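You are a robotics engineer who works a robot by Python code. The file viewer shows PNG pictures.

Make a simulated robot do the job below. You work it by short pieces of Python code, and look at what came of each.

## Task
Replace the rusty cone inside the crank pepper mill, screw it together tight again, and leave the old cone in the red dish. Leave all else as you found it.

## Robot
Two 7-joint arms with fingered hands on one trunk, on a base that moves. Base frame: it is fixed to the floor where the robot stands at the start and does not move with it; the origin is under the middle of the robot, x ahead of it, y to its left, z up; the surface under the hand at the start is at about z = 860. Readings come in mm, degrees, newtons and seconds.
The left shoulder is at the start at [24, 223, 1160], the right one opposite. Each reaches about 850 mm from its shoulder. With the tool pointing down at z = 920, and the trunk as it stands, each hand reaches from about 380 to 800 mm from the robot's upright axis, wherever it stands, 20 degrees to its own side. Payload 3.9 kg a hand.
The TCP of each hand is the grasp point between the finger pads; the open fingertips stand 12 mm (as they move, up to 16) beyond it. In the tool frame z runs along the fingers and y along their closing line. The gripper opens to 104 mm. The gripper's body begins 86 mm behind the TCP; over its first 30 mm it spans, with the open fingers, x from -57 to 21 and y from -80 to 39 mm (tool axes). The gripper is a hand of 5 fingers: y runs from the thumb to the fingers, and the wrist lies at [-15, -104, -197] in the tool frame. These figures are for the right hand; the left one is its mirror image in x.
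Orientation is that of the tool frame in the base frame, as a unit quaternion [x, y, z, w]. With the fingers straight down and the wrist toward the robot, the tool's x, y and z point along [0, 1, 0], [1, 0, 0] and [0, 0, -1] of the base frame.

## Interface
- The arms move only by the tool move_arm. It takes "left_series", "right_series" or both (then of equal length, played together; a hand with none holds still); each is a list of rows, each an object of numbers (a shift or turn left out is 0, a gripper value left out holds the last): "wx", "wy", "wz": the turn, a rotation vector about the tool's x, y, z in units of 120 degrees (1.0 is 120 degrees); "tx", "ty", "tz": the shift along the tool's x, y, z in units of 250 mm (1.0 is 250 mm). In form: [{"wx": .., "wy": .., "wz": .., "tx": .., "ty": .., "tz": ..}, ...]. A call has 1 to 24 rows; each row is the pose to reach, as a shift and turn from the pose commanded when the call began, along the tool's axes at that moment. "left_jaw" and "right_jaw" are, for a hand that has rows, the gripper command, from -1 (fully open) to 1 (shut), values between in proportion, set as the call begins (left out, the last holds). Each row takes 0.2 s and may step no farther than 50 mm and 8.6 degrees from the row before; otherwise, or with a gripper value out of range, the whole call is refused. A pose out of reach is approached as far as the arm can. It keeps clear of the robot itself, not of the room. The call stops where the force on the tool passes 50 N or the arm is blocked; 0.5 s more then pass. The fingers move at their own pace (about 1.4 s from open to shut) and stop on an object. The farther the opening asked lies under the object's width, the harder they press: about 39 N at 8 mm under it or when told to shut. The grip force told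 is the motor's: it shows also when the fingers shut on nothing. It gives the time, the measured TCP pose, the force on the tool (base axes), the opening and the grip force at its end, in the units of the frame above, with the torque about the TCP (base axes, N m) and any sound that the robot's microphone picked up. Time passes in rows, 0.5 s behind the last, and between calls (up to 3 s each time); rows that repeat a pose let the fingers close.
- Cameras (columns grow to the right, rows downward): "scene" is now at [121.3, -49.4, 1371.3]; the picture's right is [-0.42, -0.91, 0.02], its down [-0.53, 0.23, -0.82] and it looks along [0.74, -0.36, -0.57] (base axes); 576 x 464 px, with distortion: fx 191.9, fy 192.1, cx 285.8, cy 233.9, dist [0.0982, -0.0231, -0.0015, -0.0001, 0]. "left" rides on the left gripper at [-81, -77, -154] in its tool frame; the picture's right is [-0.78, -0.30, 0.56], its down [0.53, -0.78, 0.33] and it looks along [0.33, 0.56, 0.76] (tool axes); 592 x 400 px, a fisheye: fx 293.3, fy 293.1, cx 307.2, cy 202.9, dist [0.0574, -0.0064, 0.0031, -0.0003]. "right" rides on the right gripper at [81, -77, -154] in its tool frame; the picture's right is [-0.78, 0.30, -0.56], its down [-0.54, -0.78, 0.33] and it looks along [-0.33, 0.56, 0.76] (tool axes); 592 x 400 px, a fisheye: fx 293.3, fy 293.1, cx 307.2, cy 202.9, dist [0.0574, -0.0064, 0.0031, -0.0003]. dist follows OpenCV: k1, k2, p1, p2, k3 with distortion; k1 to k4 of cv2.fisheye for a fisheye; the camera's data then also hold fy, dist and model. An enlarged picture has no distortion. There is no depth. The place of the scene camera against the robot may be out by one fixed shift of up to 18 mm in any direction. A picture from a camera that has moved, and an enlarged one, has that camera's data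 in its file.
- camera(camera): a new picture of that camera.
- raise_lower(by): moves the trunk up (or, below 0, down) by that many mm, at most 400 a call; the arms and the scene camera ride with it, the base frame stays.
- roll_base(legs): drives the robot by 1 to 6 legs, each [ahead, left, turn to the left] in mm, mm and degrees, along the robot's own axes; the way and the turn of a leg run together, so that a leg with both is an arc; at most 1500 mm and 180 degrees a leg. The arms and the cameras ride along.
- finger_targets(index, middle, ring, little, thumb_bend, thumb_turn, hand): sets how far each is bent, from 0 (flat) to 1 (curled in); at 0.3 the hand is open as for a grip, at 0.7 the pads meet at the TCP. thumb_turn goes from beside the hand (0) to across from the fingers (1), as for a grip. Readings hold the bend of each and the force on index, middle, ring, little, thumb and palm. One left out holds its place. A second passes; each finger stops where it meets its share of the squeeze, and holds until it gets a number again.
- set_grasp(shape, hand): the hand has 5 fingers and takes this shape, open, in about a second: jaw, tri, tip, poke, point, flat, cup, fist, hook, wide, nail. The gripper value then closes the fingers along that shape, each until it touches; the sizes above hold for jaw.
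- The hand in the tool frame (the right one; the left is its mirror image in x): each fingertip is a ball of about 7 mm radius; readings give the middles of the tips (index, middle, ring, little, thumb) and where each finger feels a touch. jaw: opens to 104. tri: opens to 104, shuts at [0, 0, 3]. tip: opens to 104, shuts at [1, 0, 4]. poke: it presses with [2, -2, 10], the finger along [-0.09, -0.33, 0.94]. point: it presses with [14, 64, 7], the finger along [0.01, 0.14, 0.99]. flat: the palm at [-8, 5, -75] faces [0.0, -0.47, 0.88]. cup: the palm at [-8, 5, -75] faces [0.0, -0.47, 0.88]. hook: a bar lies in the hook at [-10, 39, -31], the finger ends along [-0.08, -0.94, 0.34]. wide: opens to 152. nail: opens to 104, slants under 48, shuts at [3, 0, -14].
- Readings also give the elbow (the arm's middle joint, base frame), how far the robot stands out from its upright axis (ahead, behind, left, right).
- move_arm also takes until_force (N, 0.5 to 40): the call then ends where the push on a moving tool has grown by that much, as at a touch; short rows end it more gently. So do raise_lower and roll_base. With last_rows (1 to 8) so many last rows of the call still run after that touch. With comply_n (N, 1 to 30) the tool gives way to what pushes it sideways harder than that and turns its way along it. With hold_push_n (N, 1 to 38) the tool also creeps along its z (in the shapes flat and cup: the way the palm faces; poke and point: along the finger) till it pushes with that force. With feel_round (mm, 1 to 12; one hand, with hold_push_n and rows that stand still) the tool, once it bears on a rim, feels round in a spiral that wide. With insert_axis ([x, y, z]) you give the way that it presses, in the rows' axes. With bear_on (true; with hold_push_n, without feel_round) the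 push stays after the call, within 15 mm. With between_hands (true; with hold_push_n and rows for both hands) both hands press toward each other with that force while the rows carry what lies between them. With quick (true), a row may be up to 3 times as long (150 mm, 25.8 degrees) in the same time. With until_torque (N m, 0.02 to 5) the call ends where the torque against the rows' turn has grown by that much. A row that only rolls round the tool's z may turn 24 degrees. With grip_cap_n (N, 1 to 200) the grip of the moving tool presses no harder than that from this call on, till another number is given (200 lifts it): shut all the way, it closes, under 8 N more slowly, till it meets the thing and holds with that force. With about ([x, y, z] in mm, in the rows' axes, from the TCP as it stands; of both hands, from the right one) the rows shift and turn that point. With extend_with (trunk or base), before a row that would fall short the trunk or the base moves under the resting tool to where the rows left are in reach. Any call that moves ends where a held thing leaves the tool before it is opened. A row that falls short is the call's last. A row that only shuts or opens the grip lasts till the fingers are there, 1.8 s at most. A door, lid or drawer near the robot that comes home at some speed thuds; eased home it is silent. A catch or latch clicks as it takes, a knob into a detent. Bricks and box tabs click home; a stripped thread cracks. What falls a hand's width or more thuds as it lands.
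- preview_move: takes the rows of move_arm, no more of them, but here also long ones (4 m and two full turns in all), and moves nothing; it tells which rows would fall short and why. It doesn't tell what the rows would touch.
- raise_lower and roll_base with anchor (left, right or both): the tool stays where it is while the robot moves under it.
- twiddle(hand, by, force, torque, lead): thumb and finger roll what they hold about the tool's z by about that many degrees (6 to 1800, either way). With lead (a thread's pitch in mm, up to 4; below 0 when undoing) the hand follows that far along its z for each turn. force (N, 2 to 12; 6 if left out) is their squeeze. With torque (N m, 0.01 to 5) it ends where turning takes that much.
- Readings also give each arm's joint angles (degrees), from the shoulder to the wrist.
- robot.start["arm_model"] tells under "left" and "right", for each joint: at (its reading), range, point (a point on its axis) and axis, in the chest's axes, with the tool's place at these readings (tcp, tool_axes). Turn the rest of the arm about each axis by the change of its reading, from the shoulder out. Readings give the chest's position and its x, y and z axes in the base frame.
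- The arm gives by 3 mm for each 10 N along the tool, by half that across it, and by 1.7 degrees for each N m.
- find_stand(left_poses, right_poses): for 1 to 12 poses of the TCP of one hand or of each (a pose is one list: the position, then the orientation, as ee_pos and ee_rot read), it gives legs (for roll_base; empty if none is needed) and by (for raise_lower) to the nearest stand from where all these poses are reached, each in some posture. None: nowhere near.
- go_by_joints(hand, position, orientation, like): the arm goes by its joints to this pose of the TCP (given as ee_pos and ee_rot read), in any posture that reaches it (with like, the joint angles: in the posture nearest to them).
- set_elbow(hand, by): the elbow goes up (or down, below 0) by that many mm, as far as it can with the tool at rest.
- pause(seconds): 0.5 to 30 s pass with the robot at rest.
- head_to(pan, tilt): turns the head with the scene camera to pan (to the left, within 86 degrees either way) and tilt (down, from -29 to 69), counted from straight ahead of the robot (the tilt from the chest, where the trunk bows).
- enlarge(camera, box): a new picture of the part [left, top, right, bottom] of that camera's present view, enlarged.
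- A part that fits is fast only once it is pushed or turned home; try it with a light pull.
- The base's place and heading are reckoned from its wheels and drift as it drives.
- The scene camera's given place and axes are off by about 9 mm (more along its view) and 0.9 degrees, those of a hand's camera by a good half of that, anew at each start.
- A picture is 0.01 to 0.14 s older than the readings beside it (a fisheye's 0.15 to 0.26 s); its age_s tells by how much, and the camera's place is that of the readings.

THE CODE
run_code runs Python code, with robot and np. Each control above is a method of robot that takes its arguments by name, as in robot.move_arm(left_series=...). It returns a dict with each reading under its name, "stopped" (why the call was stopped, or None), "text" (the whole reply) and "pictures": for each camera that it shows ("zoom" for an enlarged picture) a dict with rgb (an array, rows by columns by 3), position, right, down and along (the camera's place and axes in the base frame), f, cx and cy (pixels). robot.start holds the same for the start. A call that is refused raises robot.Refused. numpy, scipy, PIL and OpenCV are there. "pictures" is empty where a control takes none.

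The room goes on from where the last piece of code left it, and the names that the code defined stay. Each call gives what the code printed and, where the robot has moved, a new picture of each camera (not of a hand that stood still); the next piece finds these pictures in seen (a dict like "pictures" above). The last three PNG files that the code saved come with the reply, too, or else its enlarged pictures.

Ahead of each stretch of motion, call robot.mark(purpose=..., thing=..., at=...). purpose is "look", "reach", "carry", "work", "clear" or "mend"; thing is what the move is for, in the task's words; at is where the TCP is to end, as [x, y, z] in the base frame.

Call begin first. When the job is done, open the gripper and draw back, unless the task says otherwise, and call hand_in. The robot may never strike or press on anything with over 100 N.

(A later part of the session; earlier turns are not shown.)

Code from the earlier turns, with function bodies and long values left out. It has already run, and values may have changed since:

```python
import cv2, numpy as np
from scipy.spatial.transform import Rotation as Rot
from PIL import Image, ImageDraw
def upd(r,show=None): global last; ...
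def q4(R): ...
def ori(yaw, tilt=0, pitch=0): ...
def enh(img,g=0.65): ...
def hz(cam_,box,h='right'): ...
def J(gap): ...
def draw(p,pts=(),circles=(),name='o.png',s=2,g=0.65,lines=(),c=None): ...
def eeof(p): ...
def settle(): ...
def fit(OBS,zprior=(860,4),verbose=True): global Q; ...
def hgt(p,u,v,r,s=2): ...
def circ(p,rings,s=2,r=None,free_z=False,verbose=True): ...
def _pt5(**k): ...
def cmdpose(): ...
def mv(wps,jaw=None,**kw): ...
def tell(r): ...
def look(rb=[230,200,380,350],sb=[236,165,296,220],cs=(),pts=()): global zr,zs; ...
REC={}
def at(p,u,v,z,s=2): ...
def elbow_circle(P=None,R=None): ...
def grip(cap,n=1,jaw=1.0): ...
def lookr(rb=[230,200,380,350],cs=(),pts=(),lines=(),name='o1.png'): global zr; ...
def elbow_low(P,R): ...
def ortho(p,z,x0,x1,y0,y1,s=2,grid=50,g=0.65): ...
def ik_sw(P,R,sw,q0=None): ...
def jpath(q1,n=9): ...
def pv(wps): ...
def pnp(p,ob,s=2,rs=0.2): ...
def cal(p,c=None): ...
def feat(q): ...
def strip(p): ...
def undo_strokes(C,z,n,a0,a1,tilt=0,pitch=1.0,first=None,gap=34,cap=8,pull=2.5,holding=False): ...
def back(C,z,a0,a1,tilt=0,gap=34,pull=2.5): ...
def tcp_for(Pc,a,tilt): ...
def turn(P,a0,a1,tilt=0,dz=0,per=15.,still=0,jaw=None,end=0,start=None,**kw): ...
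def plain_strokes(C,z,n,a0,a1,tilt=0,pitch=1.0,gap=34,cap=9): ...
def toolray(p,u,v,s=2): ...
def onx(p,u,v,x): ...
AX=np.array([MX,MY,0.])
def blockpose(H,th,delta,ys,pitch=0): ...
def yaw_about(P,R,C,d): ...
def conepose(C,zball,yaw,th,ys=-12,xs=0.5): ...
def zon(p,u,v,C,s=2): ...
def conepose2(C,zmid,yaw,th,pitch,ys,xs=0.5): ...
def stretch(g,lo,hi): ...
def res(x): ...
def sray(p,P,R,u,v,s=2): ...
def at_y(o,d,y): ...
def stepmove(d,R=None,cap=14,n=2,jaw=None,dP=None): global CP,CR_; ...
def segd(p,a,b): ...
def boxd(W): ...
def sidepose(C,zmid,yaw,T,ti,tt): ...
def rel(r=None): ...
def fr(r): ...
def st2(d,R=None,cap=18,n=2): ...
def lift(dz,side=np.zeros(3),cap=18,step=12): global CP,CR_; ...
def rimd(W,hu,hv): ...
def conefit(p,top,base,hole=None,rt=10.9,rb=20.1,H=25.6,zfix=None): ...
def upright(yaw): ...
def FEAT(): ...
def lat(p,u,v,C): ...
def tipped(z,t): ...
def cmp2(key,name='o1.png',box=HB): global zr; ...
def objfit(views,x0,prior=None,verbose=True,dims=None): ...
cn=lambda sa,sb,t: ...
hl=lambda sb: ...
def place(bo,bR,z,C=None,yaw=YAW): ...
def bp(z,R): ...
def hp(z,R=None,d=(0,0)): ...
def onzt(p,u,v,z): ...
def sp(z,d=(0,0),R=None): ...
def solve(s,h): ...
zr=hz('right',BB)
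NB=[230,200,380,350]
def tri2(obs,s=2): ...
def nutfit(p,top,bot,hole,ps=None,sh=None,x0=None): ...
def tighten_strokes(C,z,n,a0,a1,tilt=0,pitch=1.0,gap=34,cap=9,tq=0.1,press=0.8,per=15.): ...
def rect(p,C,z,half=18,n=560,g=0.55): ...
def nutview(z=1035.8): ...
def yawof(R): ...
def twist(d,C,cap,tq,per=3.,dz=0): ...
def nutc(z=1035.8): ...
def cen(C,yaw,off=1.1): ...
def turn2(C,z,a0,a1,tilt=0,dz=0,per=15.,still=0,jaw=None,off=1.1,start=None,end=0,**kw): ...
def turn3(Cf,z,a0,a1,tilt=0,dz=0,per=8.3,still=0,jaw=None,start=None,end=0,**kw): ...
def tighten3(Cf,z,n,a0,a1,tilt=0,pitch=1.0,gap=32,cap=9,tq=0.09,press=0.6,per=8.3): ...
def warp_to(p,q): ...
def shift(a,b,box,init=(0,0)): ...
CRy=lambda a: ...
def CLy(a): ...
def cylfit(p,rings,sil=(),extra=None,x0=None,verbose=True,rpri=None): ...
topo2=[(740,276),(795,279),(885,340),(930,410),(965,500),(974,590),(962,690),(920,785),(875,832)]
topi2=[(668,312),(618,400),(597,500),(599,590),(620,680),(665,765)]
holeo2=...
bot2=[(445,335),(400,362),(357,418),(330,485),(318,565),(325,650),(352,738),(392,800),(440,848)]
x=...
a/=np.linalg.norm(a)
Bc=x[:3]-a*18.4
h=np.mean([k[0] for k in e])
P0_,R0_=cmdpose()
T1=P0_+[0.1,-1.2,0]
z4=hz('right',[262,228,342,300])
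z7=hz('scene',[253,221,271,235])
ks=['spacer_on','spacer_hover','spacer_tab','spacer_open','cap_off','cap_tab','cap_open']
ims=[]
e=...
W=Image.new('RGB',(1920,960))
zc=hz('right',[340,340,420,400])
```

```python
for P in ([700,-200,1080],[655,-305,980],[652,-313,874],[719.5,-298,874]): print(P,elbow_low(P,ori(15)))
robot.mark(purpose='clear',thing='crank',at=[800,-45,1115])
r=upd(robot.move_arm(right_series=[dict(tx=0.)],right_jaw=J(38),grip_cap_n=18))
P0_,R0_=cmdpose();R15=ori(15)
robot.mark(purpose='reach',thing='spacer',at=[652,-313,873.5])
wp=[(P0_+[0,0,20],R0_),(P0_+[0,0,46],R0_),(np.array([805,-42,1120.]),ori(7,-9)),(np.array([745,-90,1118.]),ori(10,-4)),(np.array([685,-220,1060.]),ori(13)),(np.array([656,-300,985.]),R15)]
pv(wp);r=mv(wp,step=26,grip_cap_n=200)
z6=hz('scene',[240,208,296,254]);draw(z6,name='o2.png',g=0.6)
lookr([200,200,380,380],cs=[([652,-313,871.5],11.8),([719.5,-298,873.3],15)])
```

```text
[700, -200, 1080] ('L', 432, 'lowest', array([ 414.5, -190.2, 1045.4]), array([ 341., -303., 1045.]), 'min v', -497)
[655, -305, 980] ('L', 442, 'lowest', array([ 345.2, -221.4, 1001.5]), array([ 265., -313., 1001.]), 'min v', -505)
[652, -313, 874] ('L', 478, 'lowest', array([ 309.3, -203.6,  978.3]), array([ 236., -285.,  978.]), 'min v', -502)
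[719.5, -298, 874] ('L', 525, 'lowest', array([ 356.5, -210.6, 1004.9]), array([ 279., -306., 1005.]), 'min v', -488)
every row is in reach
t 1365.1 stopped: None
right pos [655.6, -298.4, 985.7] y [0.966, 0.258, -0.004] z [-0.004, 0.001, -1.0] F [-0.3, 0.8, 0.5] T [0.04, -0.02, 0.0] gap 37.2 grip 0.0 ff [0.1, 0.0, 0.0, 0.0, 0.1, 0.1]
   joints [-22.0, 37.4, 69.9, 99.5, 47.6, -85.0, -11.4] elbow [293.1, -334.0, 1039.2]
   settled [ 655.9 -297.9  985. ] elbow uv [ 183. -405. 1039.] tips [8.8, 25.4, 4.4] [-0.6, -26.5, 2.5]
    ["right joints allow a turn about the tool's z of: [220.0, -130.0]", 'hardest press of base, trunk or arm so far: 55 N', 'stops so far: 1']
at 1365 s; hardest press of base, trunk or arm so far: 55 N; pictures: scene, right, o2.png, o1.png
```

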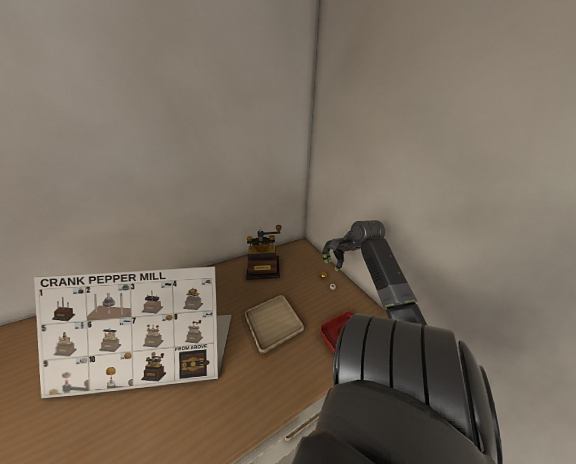

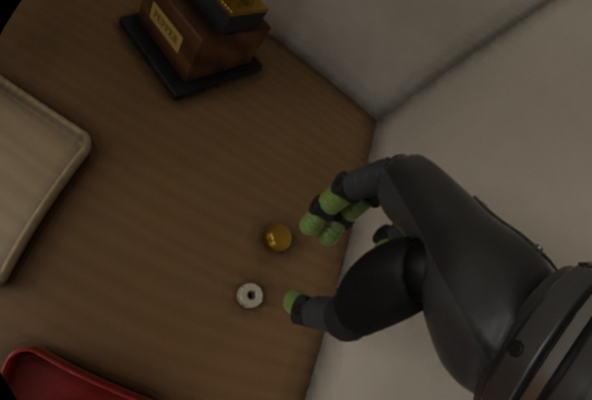

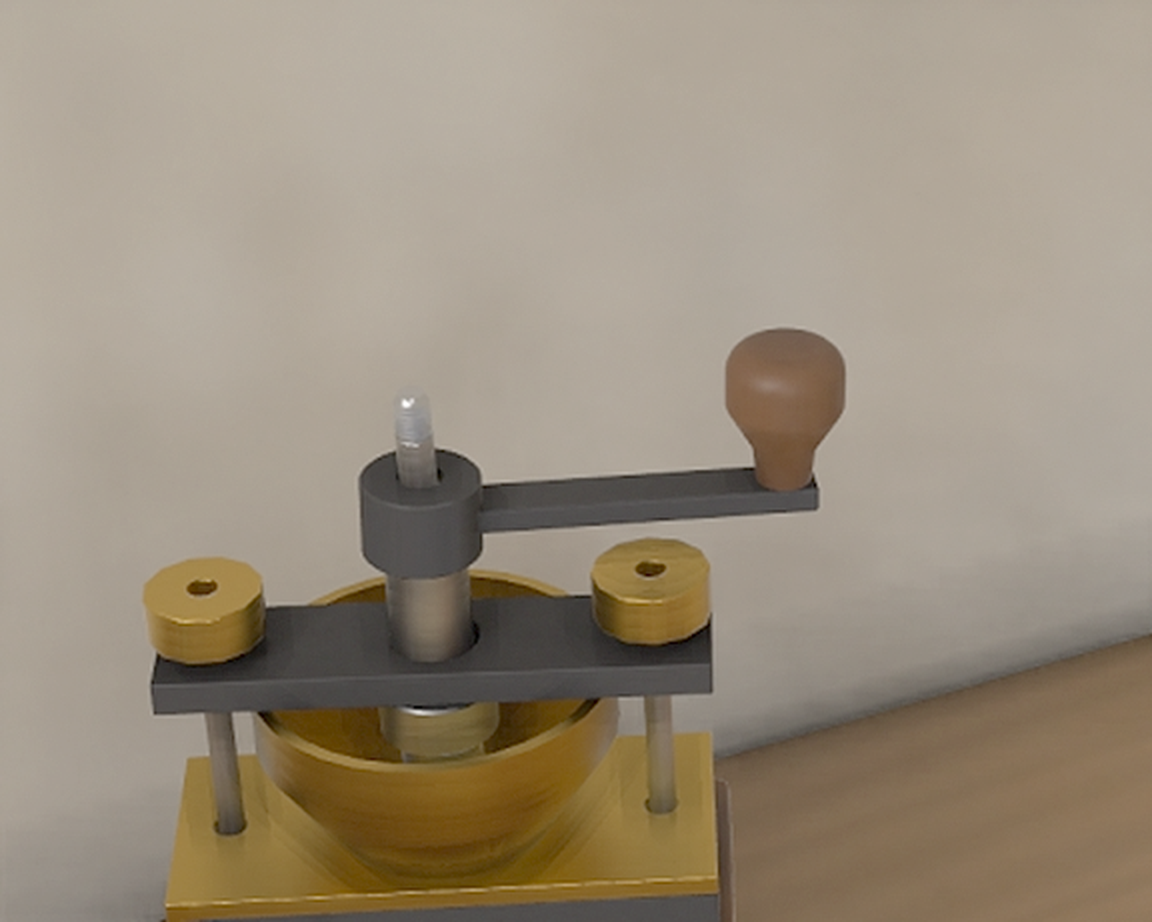

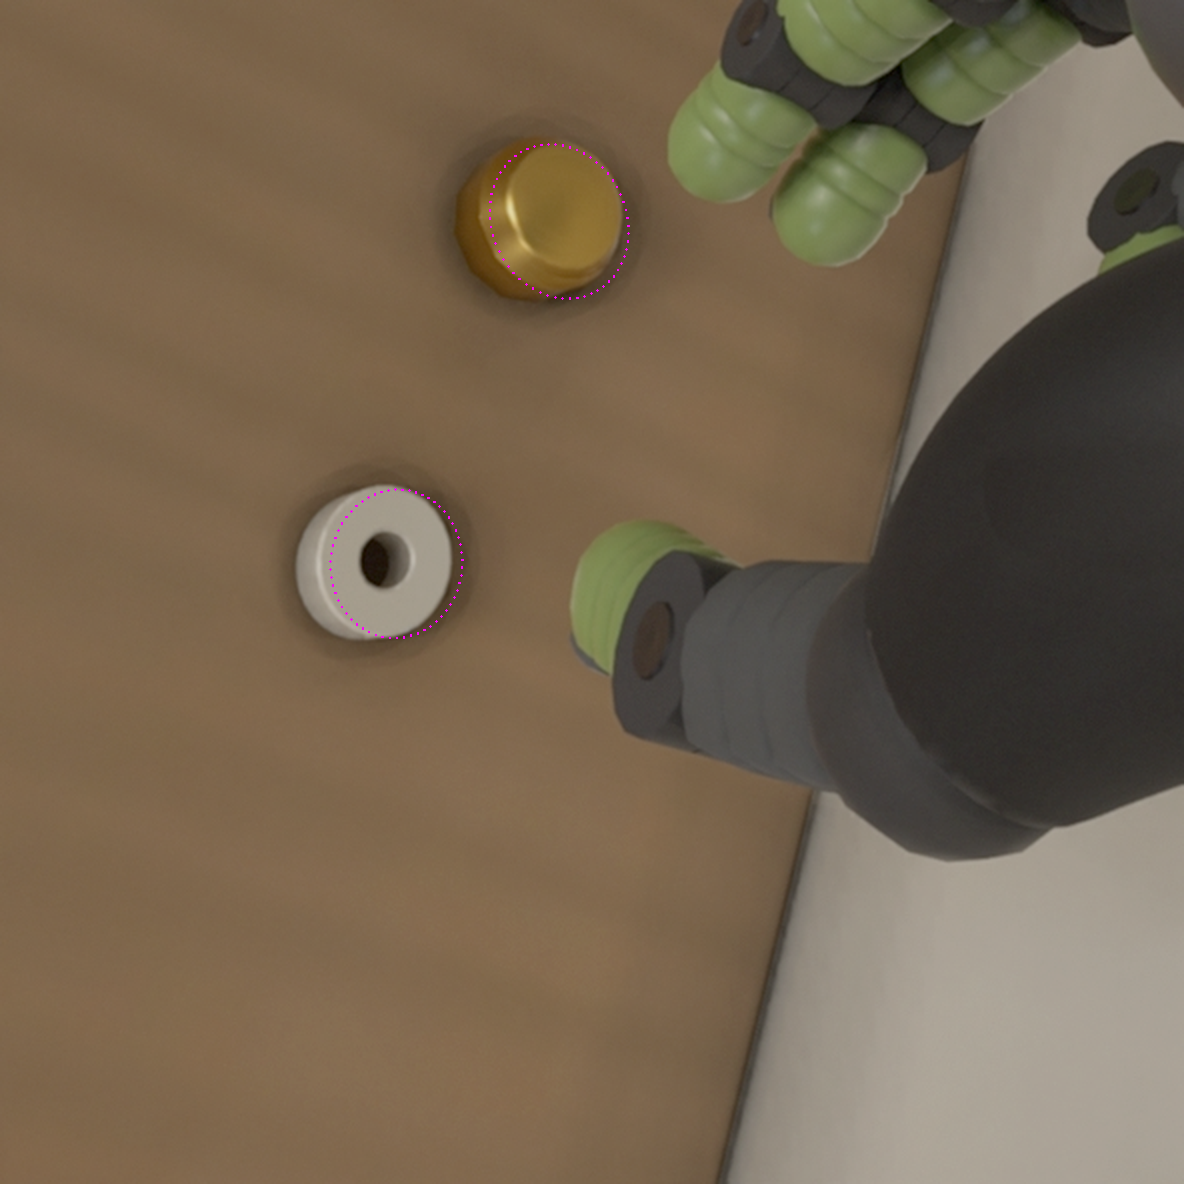

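```python
Cs=at(zr,386,560,871.5);print(Cs)
r=mv([(np.array([652.3,-311.5,930.]),R15),(np.array([652,-312,890.]),R15)],step=20,jaw=J(34))
lookr(NB,cs=[([652,-312,871.5],11.8)])
```

```text
[ 651.  -311.1  871.5]
t 1366.7 stopped: None
right pos [653.3, -311.1, 890.3] y [0.966, 0.258, -0.004] z [-0.004, 0.001, -1.0] F [0.4, 0.0, 0.2] T [-0.03, 0.0, 0.0] gap 33.0 grip 0.1 ff [0.1, 0.1, 0.0, 0.0, 0.1, 0.0]
   joints [-21.2, 30.4, 65.5, 91.0, 45.7, -72.2, -19.9] elbow [262.8, -314.9, 1013.4]
   settled [ 652.8 -310.   890.3] elbow uv [ 159. -378. 1013.] tips [8.4, 24.1, 4.2] [0.2, -24.8, 3.3]
    ["right joints allow a turn about the tool's z of: [210.0, -120.0]", 'hardest press of base, trunk or arm so far: 55 N', 'stops so far: 1']
at 1367 s; hardest press of base, trunk or arm so far: 55 N; pictures: scene, right, o1.png
```

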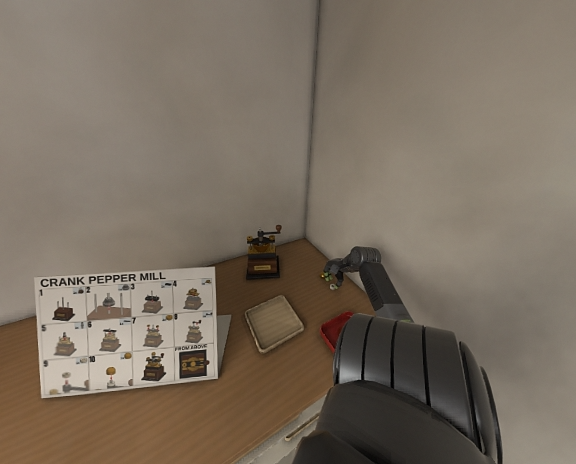

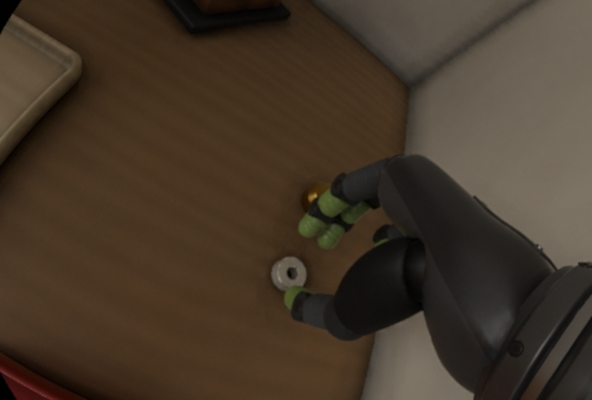

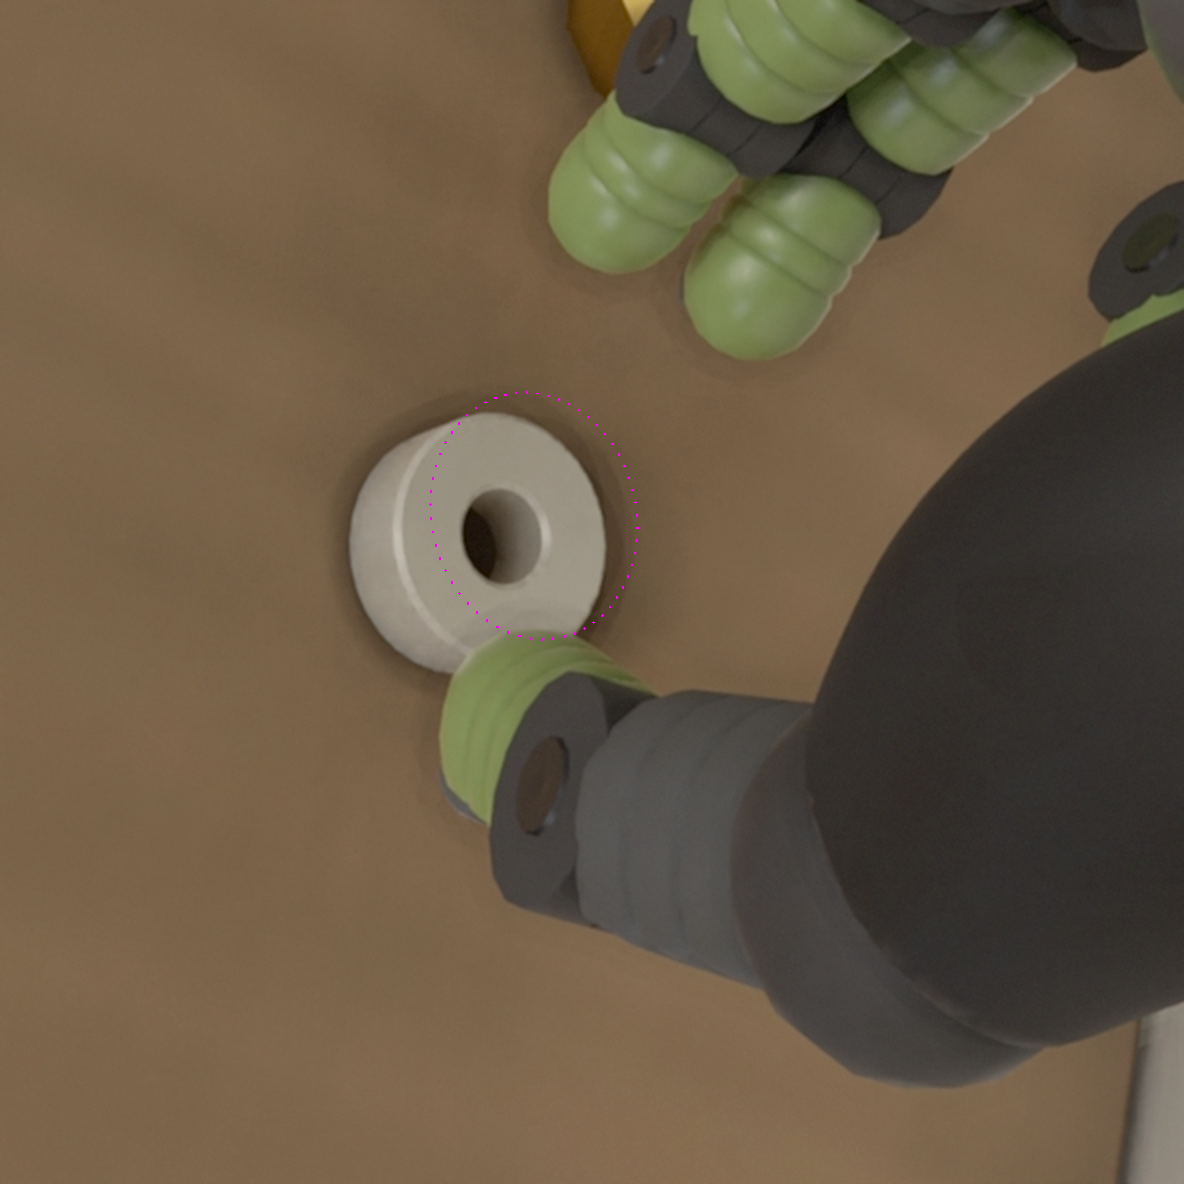

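```python
for z in (871.5,870.5,869.5,868.5): print(z,at(zr,504,535,z),at(REC['spacer_open']['z'],622,469,z))
ring=[(490,413),(545,425),(590,475),(605,545),(595,605),(400,540),(408,470),(440,428),(425,615)]
for z in (871.5,869.5): circ(zr,[(z,ring)])
print(eeof(REC['spacer_open']['z'])[0],eeof(REC['spacer_tab']['z'])[0],cmdpose()[0],eeof(zr)[0])
zc=hz('scene',[322,275,346,295]);draw(zc,name='o2.png',g=0.6,pts=[[651,-311,871]])
```

```text
871.5 [ 647.9 -310.5  871.5] [ 650.2 -311.8  871.5]
870.5 [ 648.4 -310.9  870.5] [ 650.8 -312.2  870.5]
869.5 [ 648.9 -311.2  869.5] [ 651.4 -312.6  869.5]
868.5 [ 649.5 -311.6  868.5] [ 652.  -313.   868.5]
centre [ 648.1 -310.5] r [11.7] dz 0.0 rms 0.14 in tool [ 0.7 -4.6 18.9]
centre [ 649.2 -311.2] r [11.8] dz 0.0 rms 0.15 in tool [-0.2 -3.8 20.8]
[ 652.1 -312.4  871.3] [ 650.6 -312.   871.4] [ 651.7 -312.1  889.9] [ 652.8 -310.   890.3]
at 1367 s; hardest press of base, trunk or arm so far: 55 N; pictures: scene, o2.png
```

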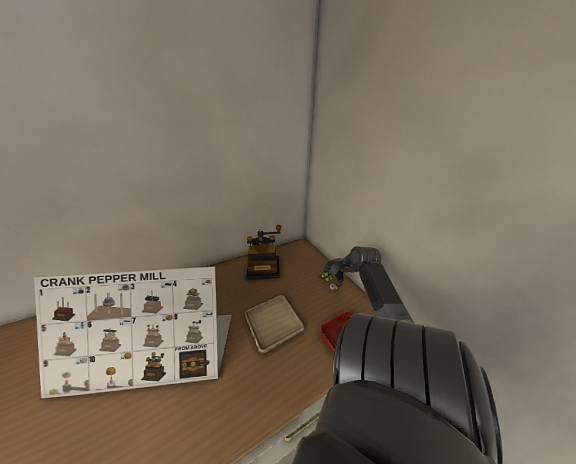

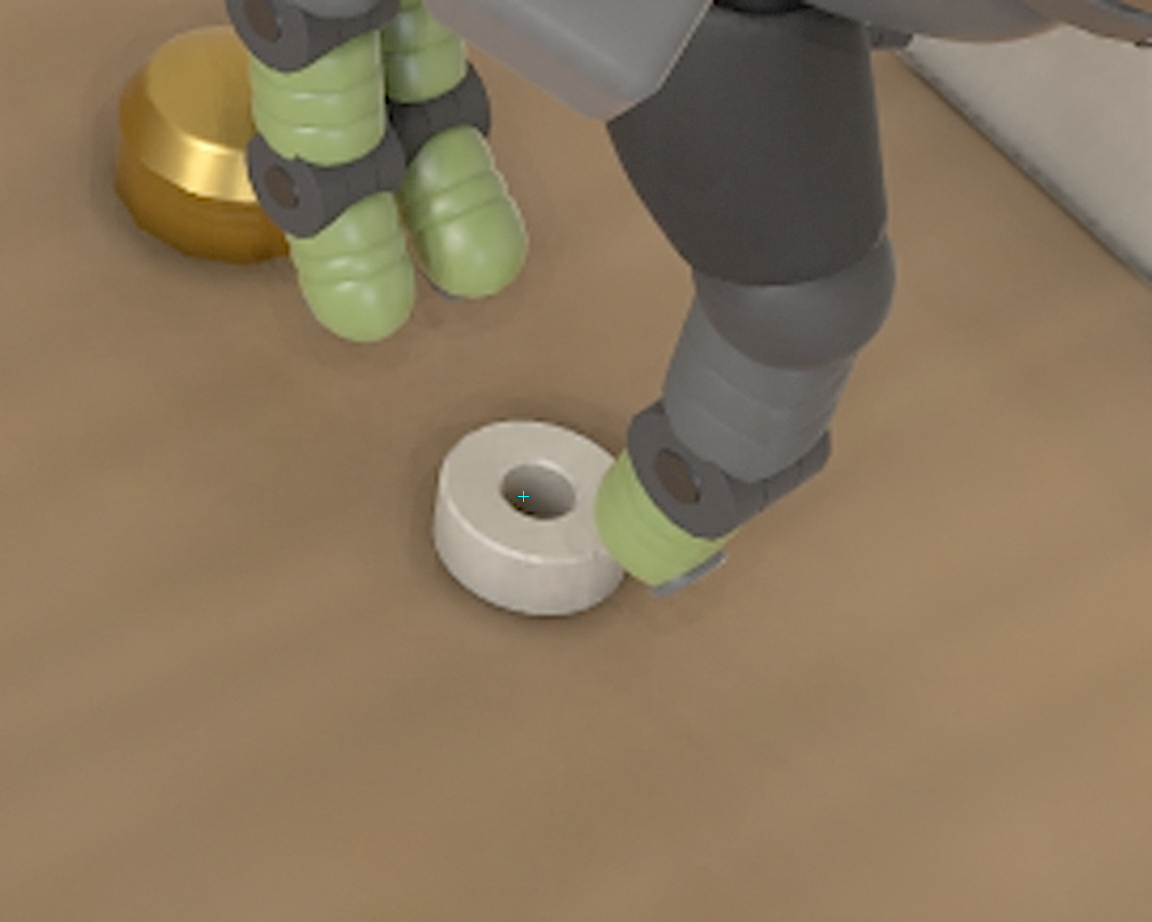

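```python
T=np.array([648.8,-313.0,872.6])
r=mv([(T+[0,0,11],R15),(T,R15)],step=4,until_force=3)
nutc(870.3).resize((900,900),Image.LANCZOS).save('o1.png')
zc=hz('scene',[322,275,346,295]);draw(zc,name='o2.png',g=0.6)
```

```text
t 1368.3 stopped: None
right pos [650.0, -313.9, 872.2] y [0.966, 0.258, -0.003] z [-0.003, -0.0, -1.0] F [-0.3, 0.3, -0.1] T [0.02, -0.05, 0.01] gap 33.0 grip 0.2 ff [0.1, 0.0, 0.0, 0.0, 0.0, 0.0]
   joints [-21.2, 29.0, 65.0, 89.5, 45.6, -69.9, -21.5] elbow [256.6, -313.1, 1011.2]
   settled [ 650.6 -312.1  872.3] elbow uv [ 154. -374. 1011.] tips [8.4, 24.1, 4.2] [0.2, -24.8, 3.3]
    ["right joints allow a turn about the tool's z of: [200.0, -110.0]", 'hardest press of base, trunk or arm so far: 55 N', 'stops so far: 1']
tips [8.4, 24.1, 4.2] [0.2, -24.8, 3.3] P [ 650.6 -312.1  872.3]
at 1368 s; hardest press of base, trunk or arm so far: 55 N; pictures: scene, right, o1.png, o2.png
```

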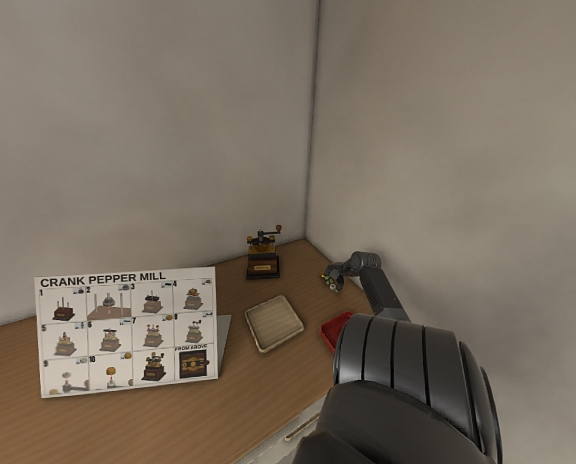

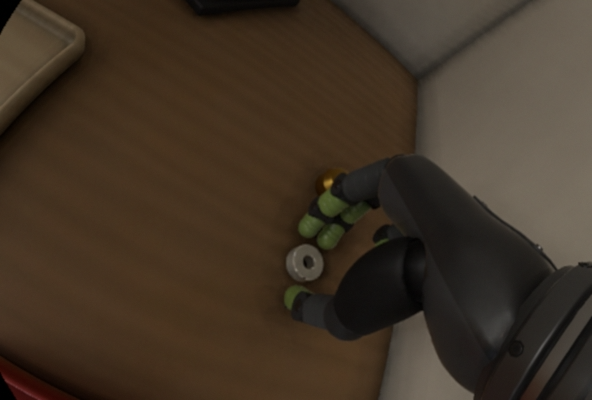

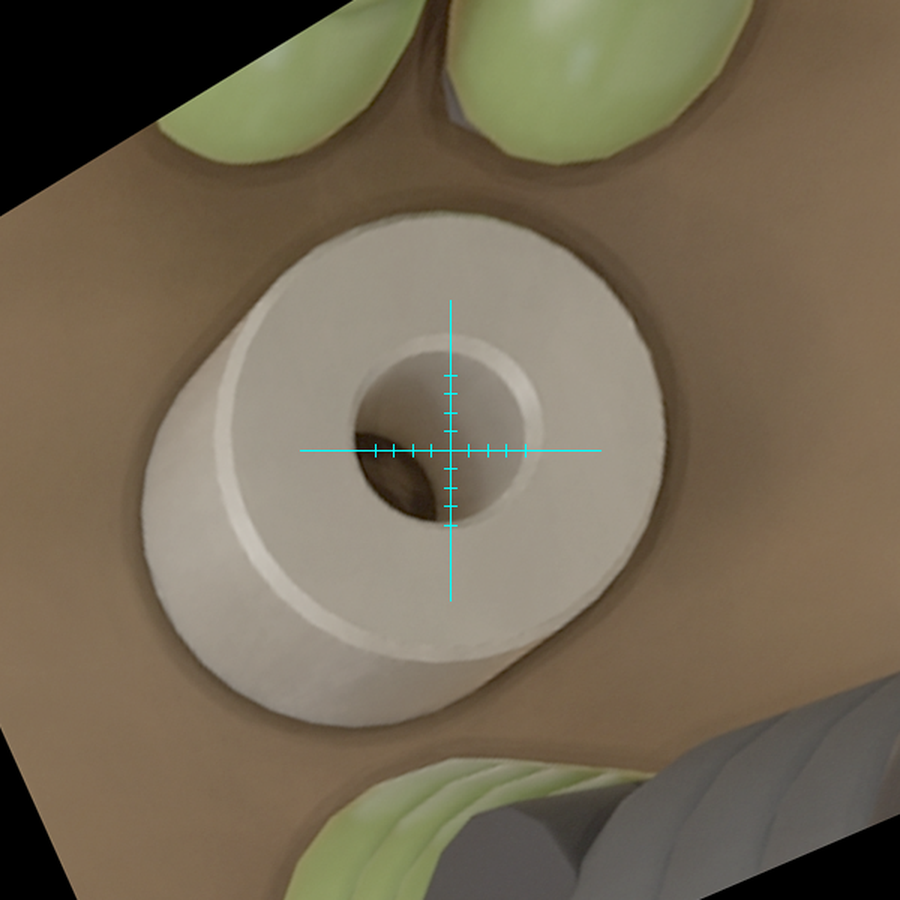

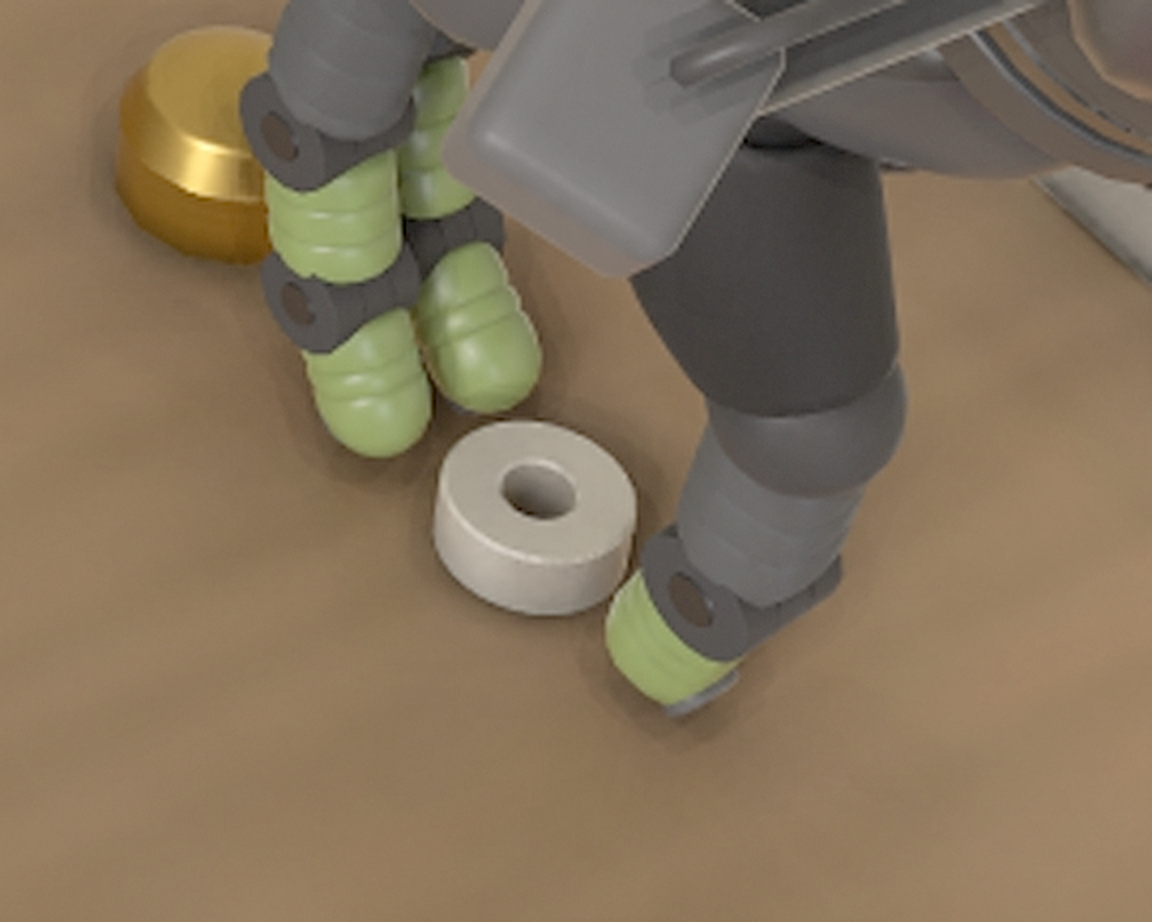

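```python
r=grip(6,n=3)
robot.mark(purpose='carry',thing='spacer',at=[831.3,-38.2,1097.5])
P0_,R0_=cmdpose()
wp=[(P0_+[0,0,15],R0_),(np.array([655,-295,965.]),R15),(np.array([690,-190,1070.]),R15),(np.array([750,-75,1115.]),R15),(np.array([810,-41,1118.]),R15),(np.array([831,-38.2,1109.]),R15),(np.array([831.2,-38.2,1097.5]),R15)]
pv(wp);r=mv(wp,step=26,grip_cap_n=6)
z4=hz('right',[262,228,342,300]);draw(z4,name='o1.png',g=0.6)
z7=hz('scene',[253,219,271,233]);draw(z7,name='o2.png',g=0.7)
```

```text
t 1369.9 stopped: None
right pos [650.0, -313.9, 872.2] y [0.966, 0.258, -0.003] z [-0.003, -0.0, -1.0] F [0.0, -0.7, 0.0] T [-0.02, 0.0, 0.0] gap 17.1 grip 4.7 ff [1.8, 2.1, 0.1, 0.1, 3.9, 0.1]
   joints [-21.2, 29.0, 65.0, 89.5, 45.6, -69.9, -21.5] elbow [256.6, -313.1, 1011.2]
   settled [ 650.5 -312.1  872.3] tips [8.3, 13.7, 3.9] [0.5, -17.7, 3.8]
    ["right joints allow a turn about the tool's z of: [200.0, -110.0]", 'hardest press of base, trunk or arm so far: 55 N', 'stops so far: 1']
    touch [[6.1, 9.1, 4.2], [-6.3, 9.7, 3.7], None, None, [-0.3, -11.7, 2.7]] tips [[8.3, 13.7, 3.9], [-9.0, 15.8, 3.8], [-25.4, -7.6, -60.6], [-35.9, -8.6, -65.2], [0.5, -17.7, 3.8]]
every row is in reach
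t 1374.4 stopped: None
right pos [832.4, -37.2, 1097.0] y [0.966, 0.258, -0.003] z [-0.003, -0.0, -1.0] F [-0.1, -0.2, -0.4] T [-0.03, 0.0, -0.01] gap 17.2 grip 5.9 ff [3.1, 2.2, 0.1, 0.0, 5.1, 0.0]
   joints [47.2, 60.0, -9.4, 65.9, 41.0, -79.9, 15.0] elbow [488.6, -210.1, 1176.4]
   settled [ 831.7  -36.4 1097.2] elbow uv [ 406. -344. 1176.] tips [9.9, 12.9, 3.1] [0.5, -17.8, 2.9]
    ["right joints allow a turn about the tool's z of: [80.0, -50.0]", 'hardest press of base, trunk or arm so far: 55 N', 'stops so far: 1']
at 1374 s; hardest press of base, trunk or arm so far: 55 N; pictures: scene, right, o1.png, o2.png
```

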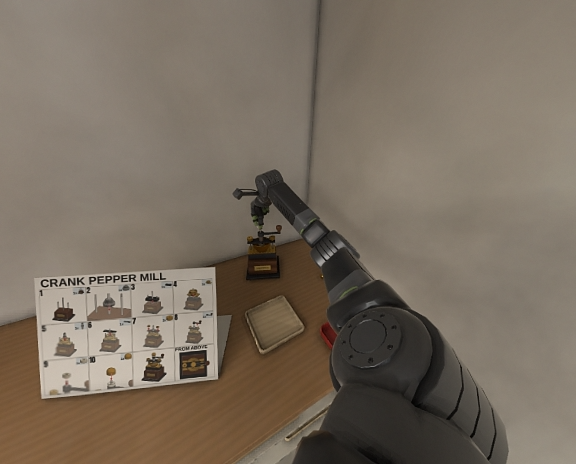

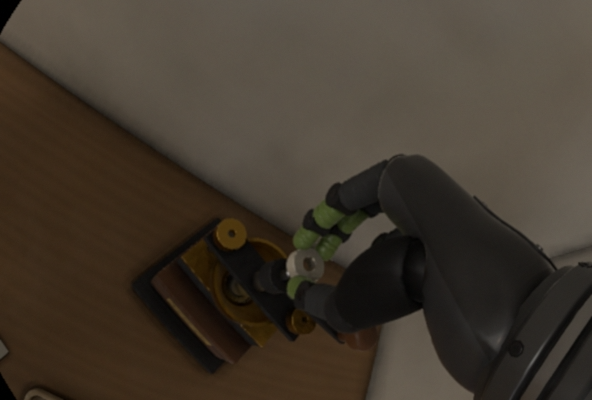

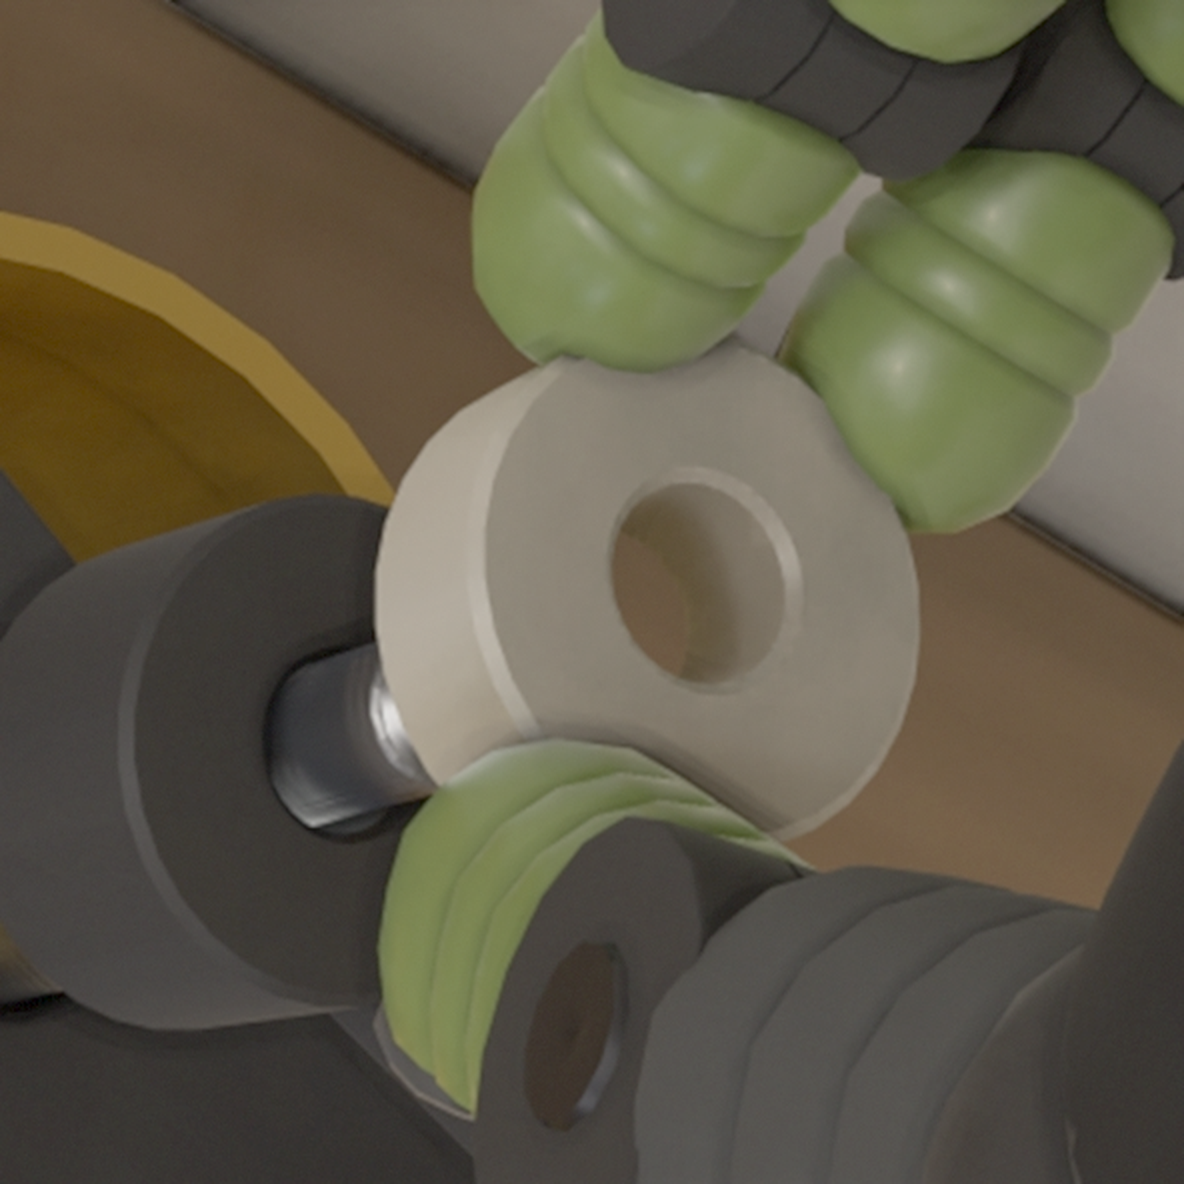

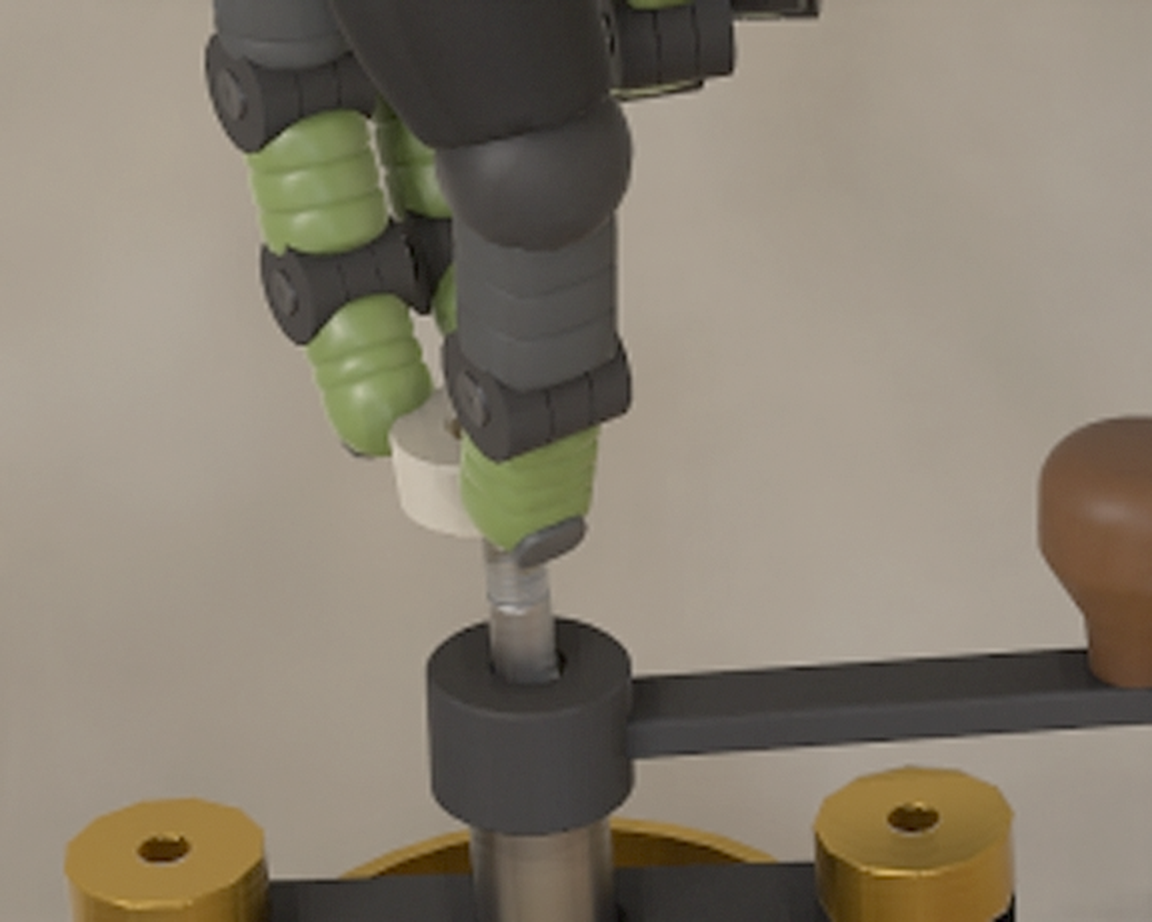

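```python
topo=[(745,345),(790,372),(900,520),(917,590),(917,665),(895,745),(855,798),(800,833)]
topi=[(555,378),(512,440),(490,510),(487,580),(503,655),(540,725)]
holeo=[(607,560),(622,505),(650,478),(695,467),(745,480),(785,530),(803,595),(792,650),(760,684),(715,694),(680,682),(630,632)]
bot=[(465,408),(420,450),(388,515),(375,590),(382,665),(408,740),(435,780)]
x=cylfit(z4,[(11.8,0.3,topo),(11.2,0,topi),(5.2,0,holeo),(11.8,9.2,bot)],sil=[(z4,11.8,[(490,393),(535,370)])],x0=[831,-38,1095.5],extra=lambda x:[(x[2]-1095.3)/1.0],rpri=0.3)
a=np.array([x[3],x[4],1.]);a/=np.linalg.norm(a);Bc=x[:3]-a*9.5;print('bottom',Bc)
e=[lat(z4,u,v,Bc) for u,v in [(305,665),(372,645),(330,824),(425,797)]];print(e);h=np.mean([k[0] for k in e])
e2=[lat(z7,397,492,AX),lat(z7,391,440,AX),lat(z7,517,580,AX),lat(z7,523,650,AX)];print(e2)
sB=e2[0][0]-11.8-e2[2][0];n=np.array(e[1][1])*0.5+np.array(e[3][1])*0.5;print(sB,h,solve(-sB,h))
```

```text
top [830.95, -36.7, 1096.31] axis lean deg (x,y) [1.5, 3.7] d [0.11, 0.18, 0.32, 0.04, 0.31] rms 0.078
bottom [ 830.7  -37.3 1086.8]
[(2.55, [0.54, 0.84, -0.0]), (2.47, [0.54, 0.84, -0.0]), (-5.59, [0.6, 0.8, -0.0]), (-5.5, [0.6, 0.8, -0.0])]
[(12.95, [0.01, 1.0, -0.0]), (13.05, [0.01, 1.0, -0.0]), (-0.83, [0.03, 1.0, -0.0]), (-0.81, [0.03, 1.0, -0.0])]
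1.9799999999999986 -1.5175 [ 0.2 -2. ]
at 1374 s; hardest press of base, trunk or arm so far: 55 N; pictures: none, as the robot has not moved
```

```python
Pm,Rm=eeof(z4);P0_,R0_=cmdpose()
a=np.array([np.radians(1.0),np.radians(2.6),1]);a/=np.linalg.norm(a);Q=Rot.align_vectors([[0,0,1.]],[a])[0]
Bcmd=Bc+(P0_-Pm);Pn=Bcmd+Q.apply(P0_-Bcmd)+[0.2,-1.9,0];Rn=Q*R0_;print(P0_,Pn)
robot.mark(purpose='carry',thing='spacer',at=[float(Pn[0]),float(Pn[1]),1071.5])
r=mv([(Pn+[0,0,-1.0],Rn),(Pn+[0,0,-2.5],Rn),(np.r_[Pn[:2],1069.8],Rn)],step=1.8,ang=1.5,grip_cap_n=6,until_force=2.2,ease=False)
print(cmdpose()[0])
z4=hz('right',[262,228,342,300]);draw(z4,name='o1.png',g=0.6)
z7=hz('scene',[253,219,271,233]);draw(z7,name='o2.png',g=0.7)
```

```text
[ 831.   -38.3 1096.7] [ 831.   -40.6 1096.8]
t 1378.1 stopped: None
right pos [832.5, -38.9, 1071.5] y [0.965, 0.259, 0.028] z [0.017, 0.045, -0.999] F [-1.5, 0.5, 2.0] T [0.0, 0.02, -0.03] gap 17.6 grip 6.0 ff [3.7, 2.3, 0.1, 0.0, 5.6, 0.1]
   joints [39.8, 60.4, -5.6, 67.4, 43.2, -74.7, 16.3] elbow [477.6, -222.2, 1165.0]
   settled [ 832.5  -37.8 1071.2] elbow uv [ 392. -352. 1165.] tips [9.9, 12.9, 3.1] [0.3, -18.4, 3.2]
    ["right joints allow a turn about the tool's z of: [90.0, -60.0]", 'hardest press of base, trunk or arm so far: 55 N', 'stops so far: 1']
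[ 831.3  -40.9 1070. ]
at 1378 s; hardest press of base, trunk or arm so far: 55 N; pictures: scene, right, o1.png, o2.png
```

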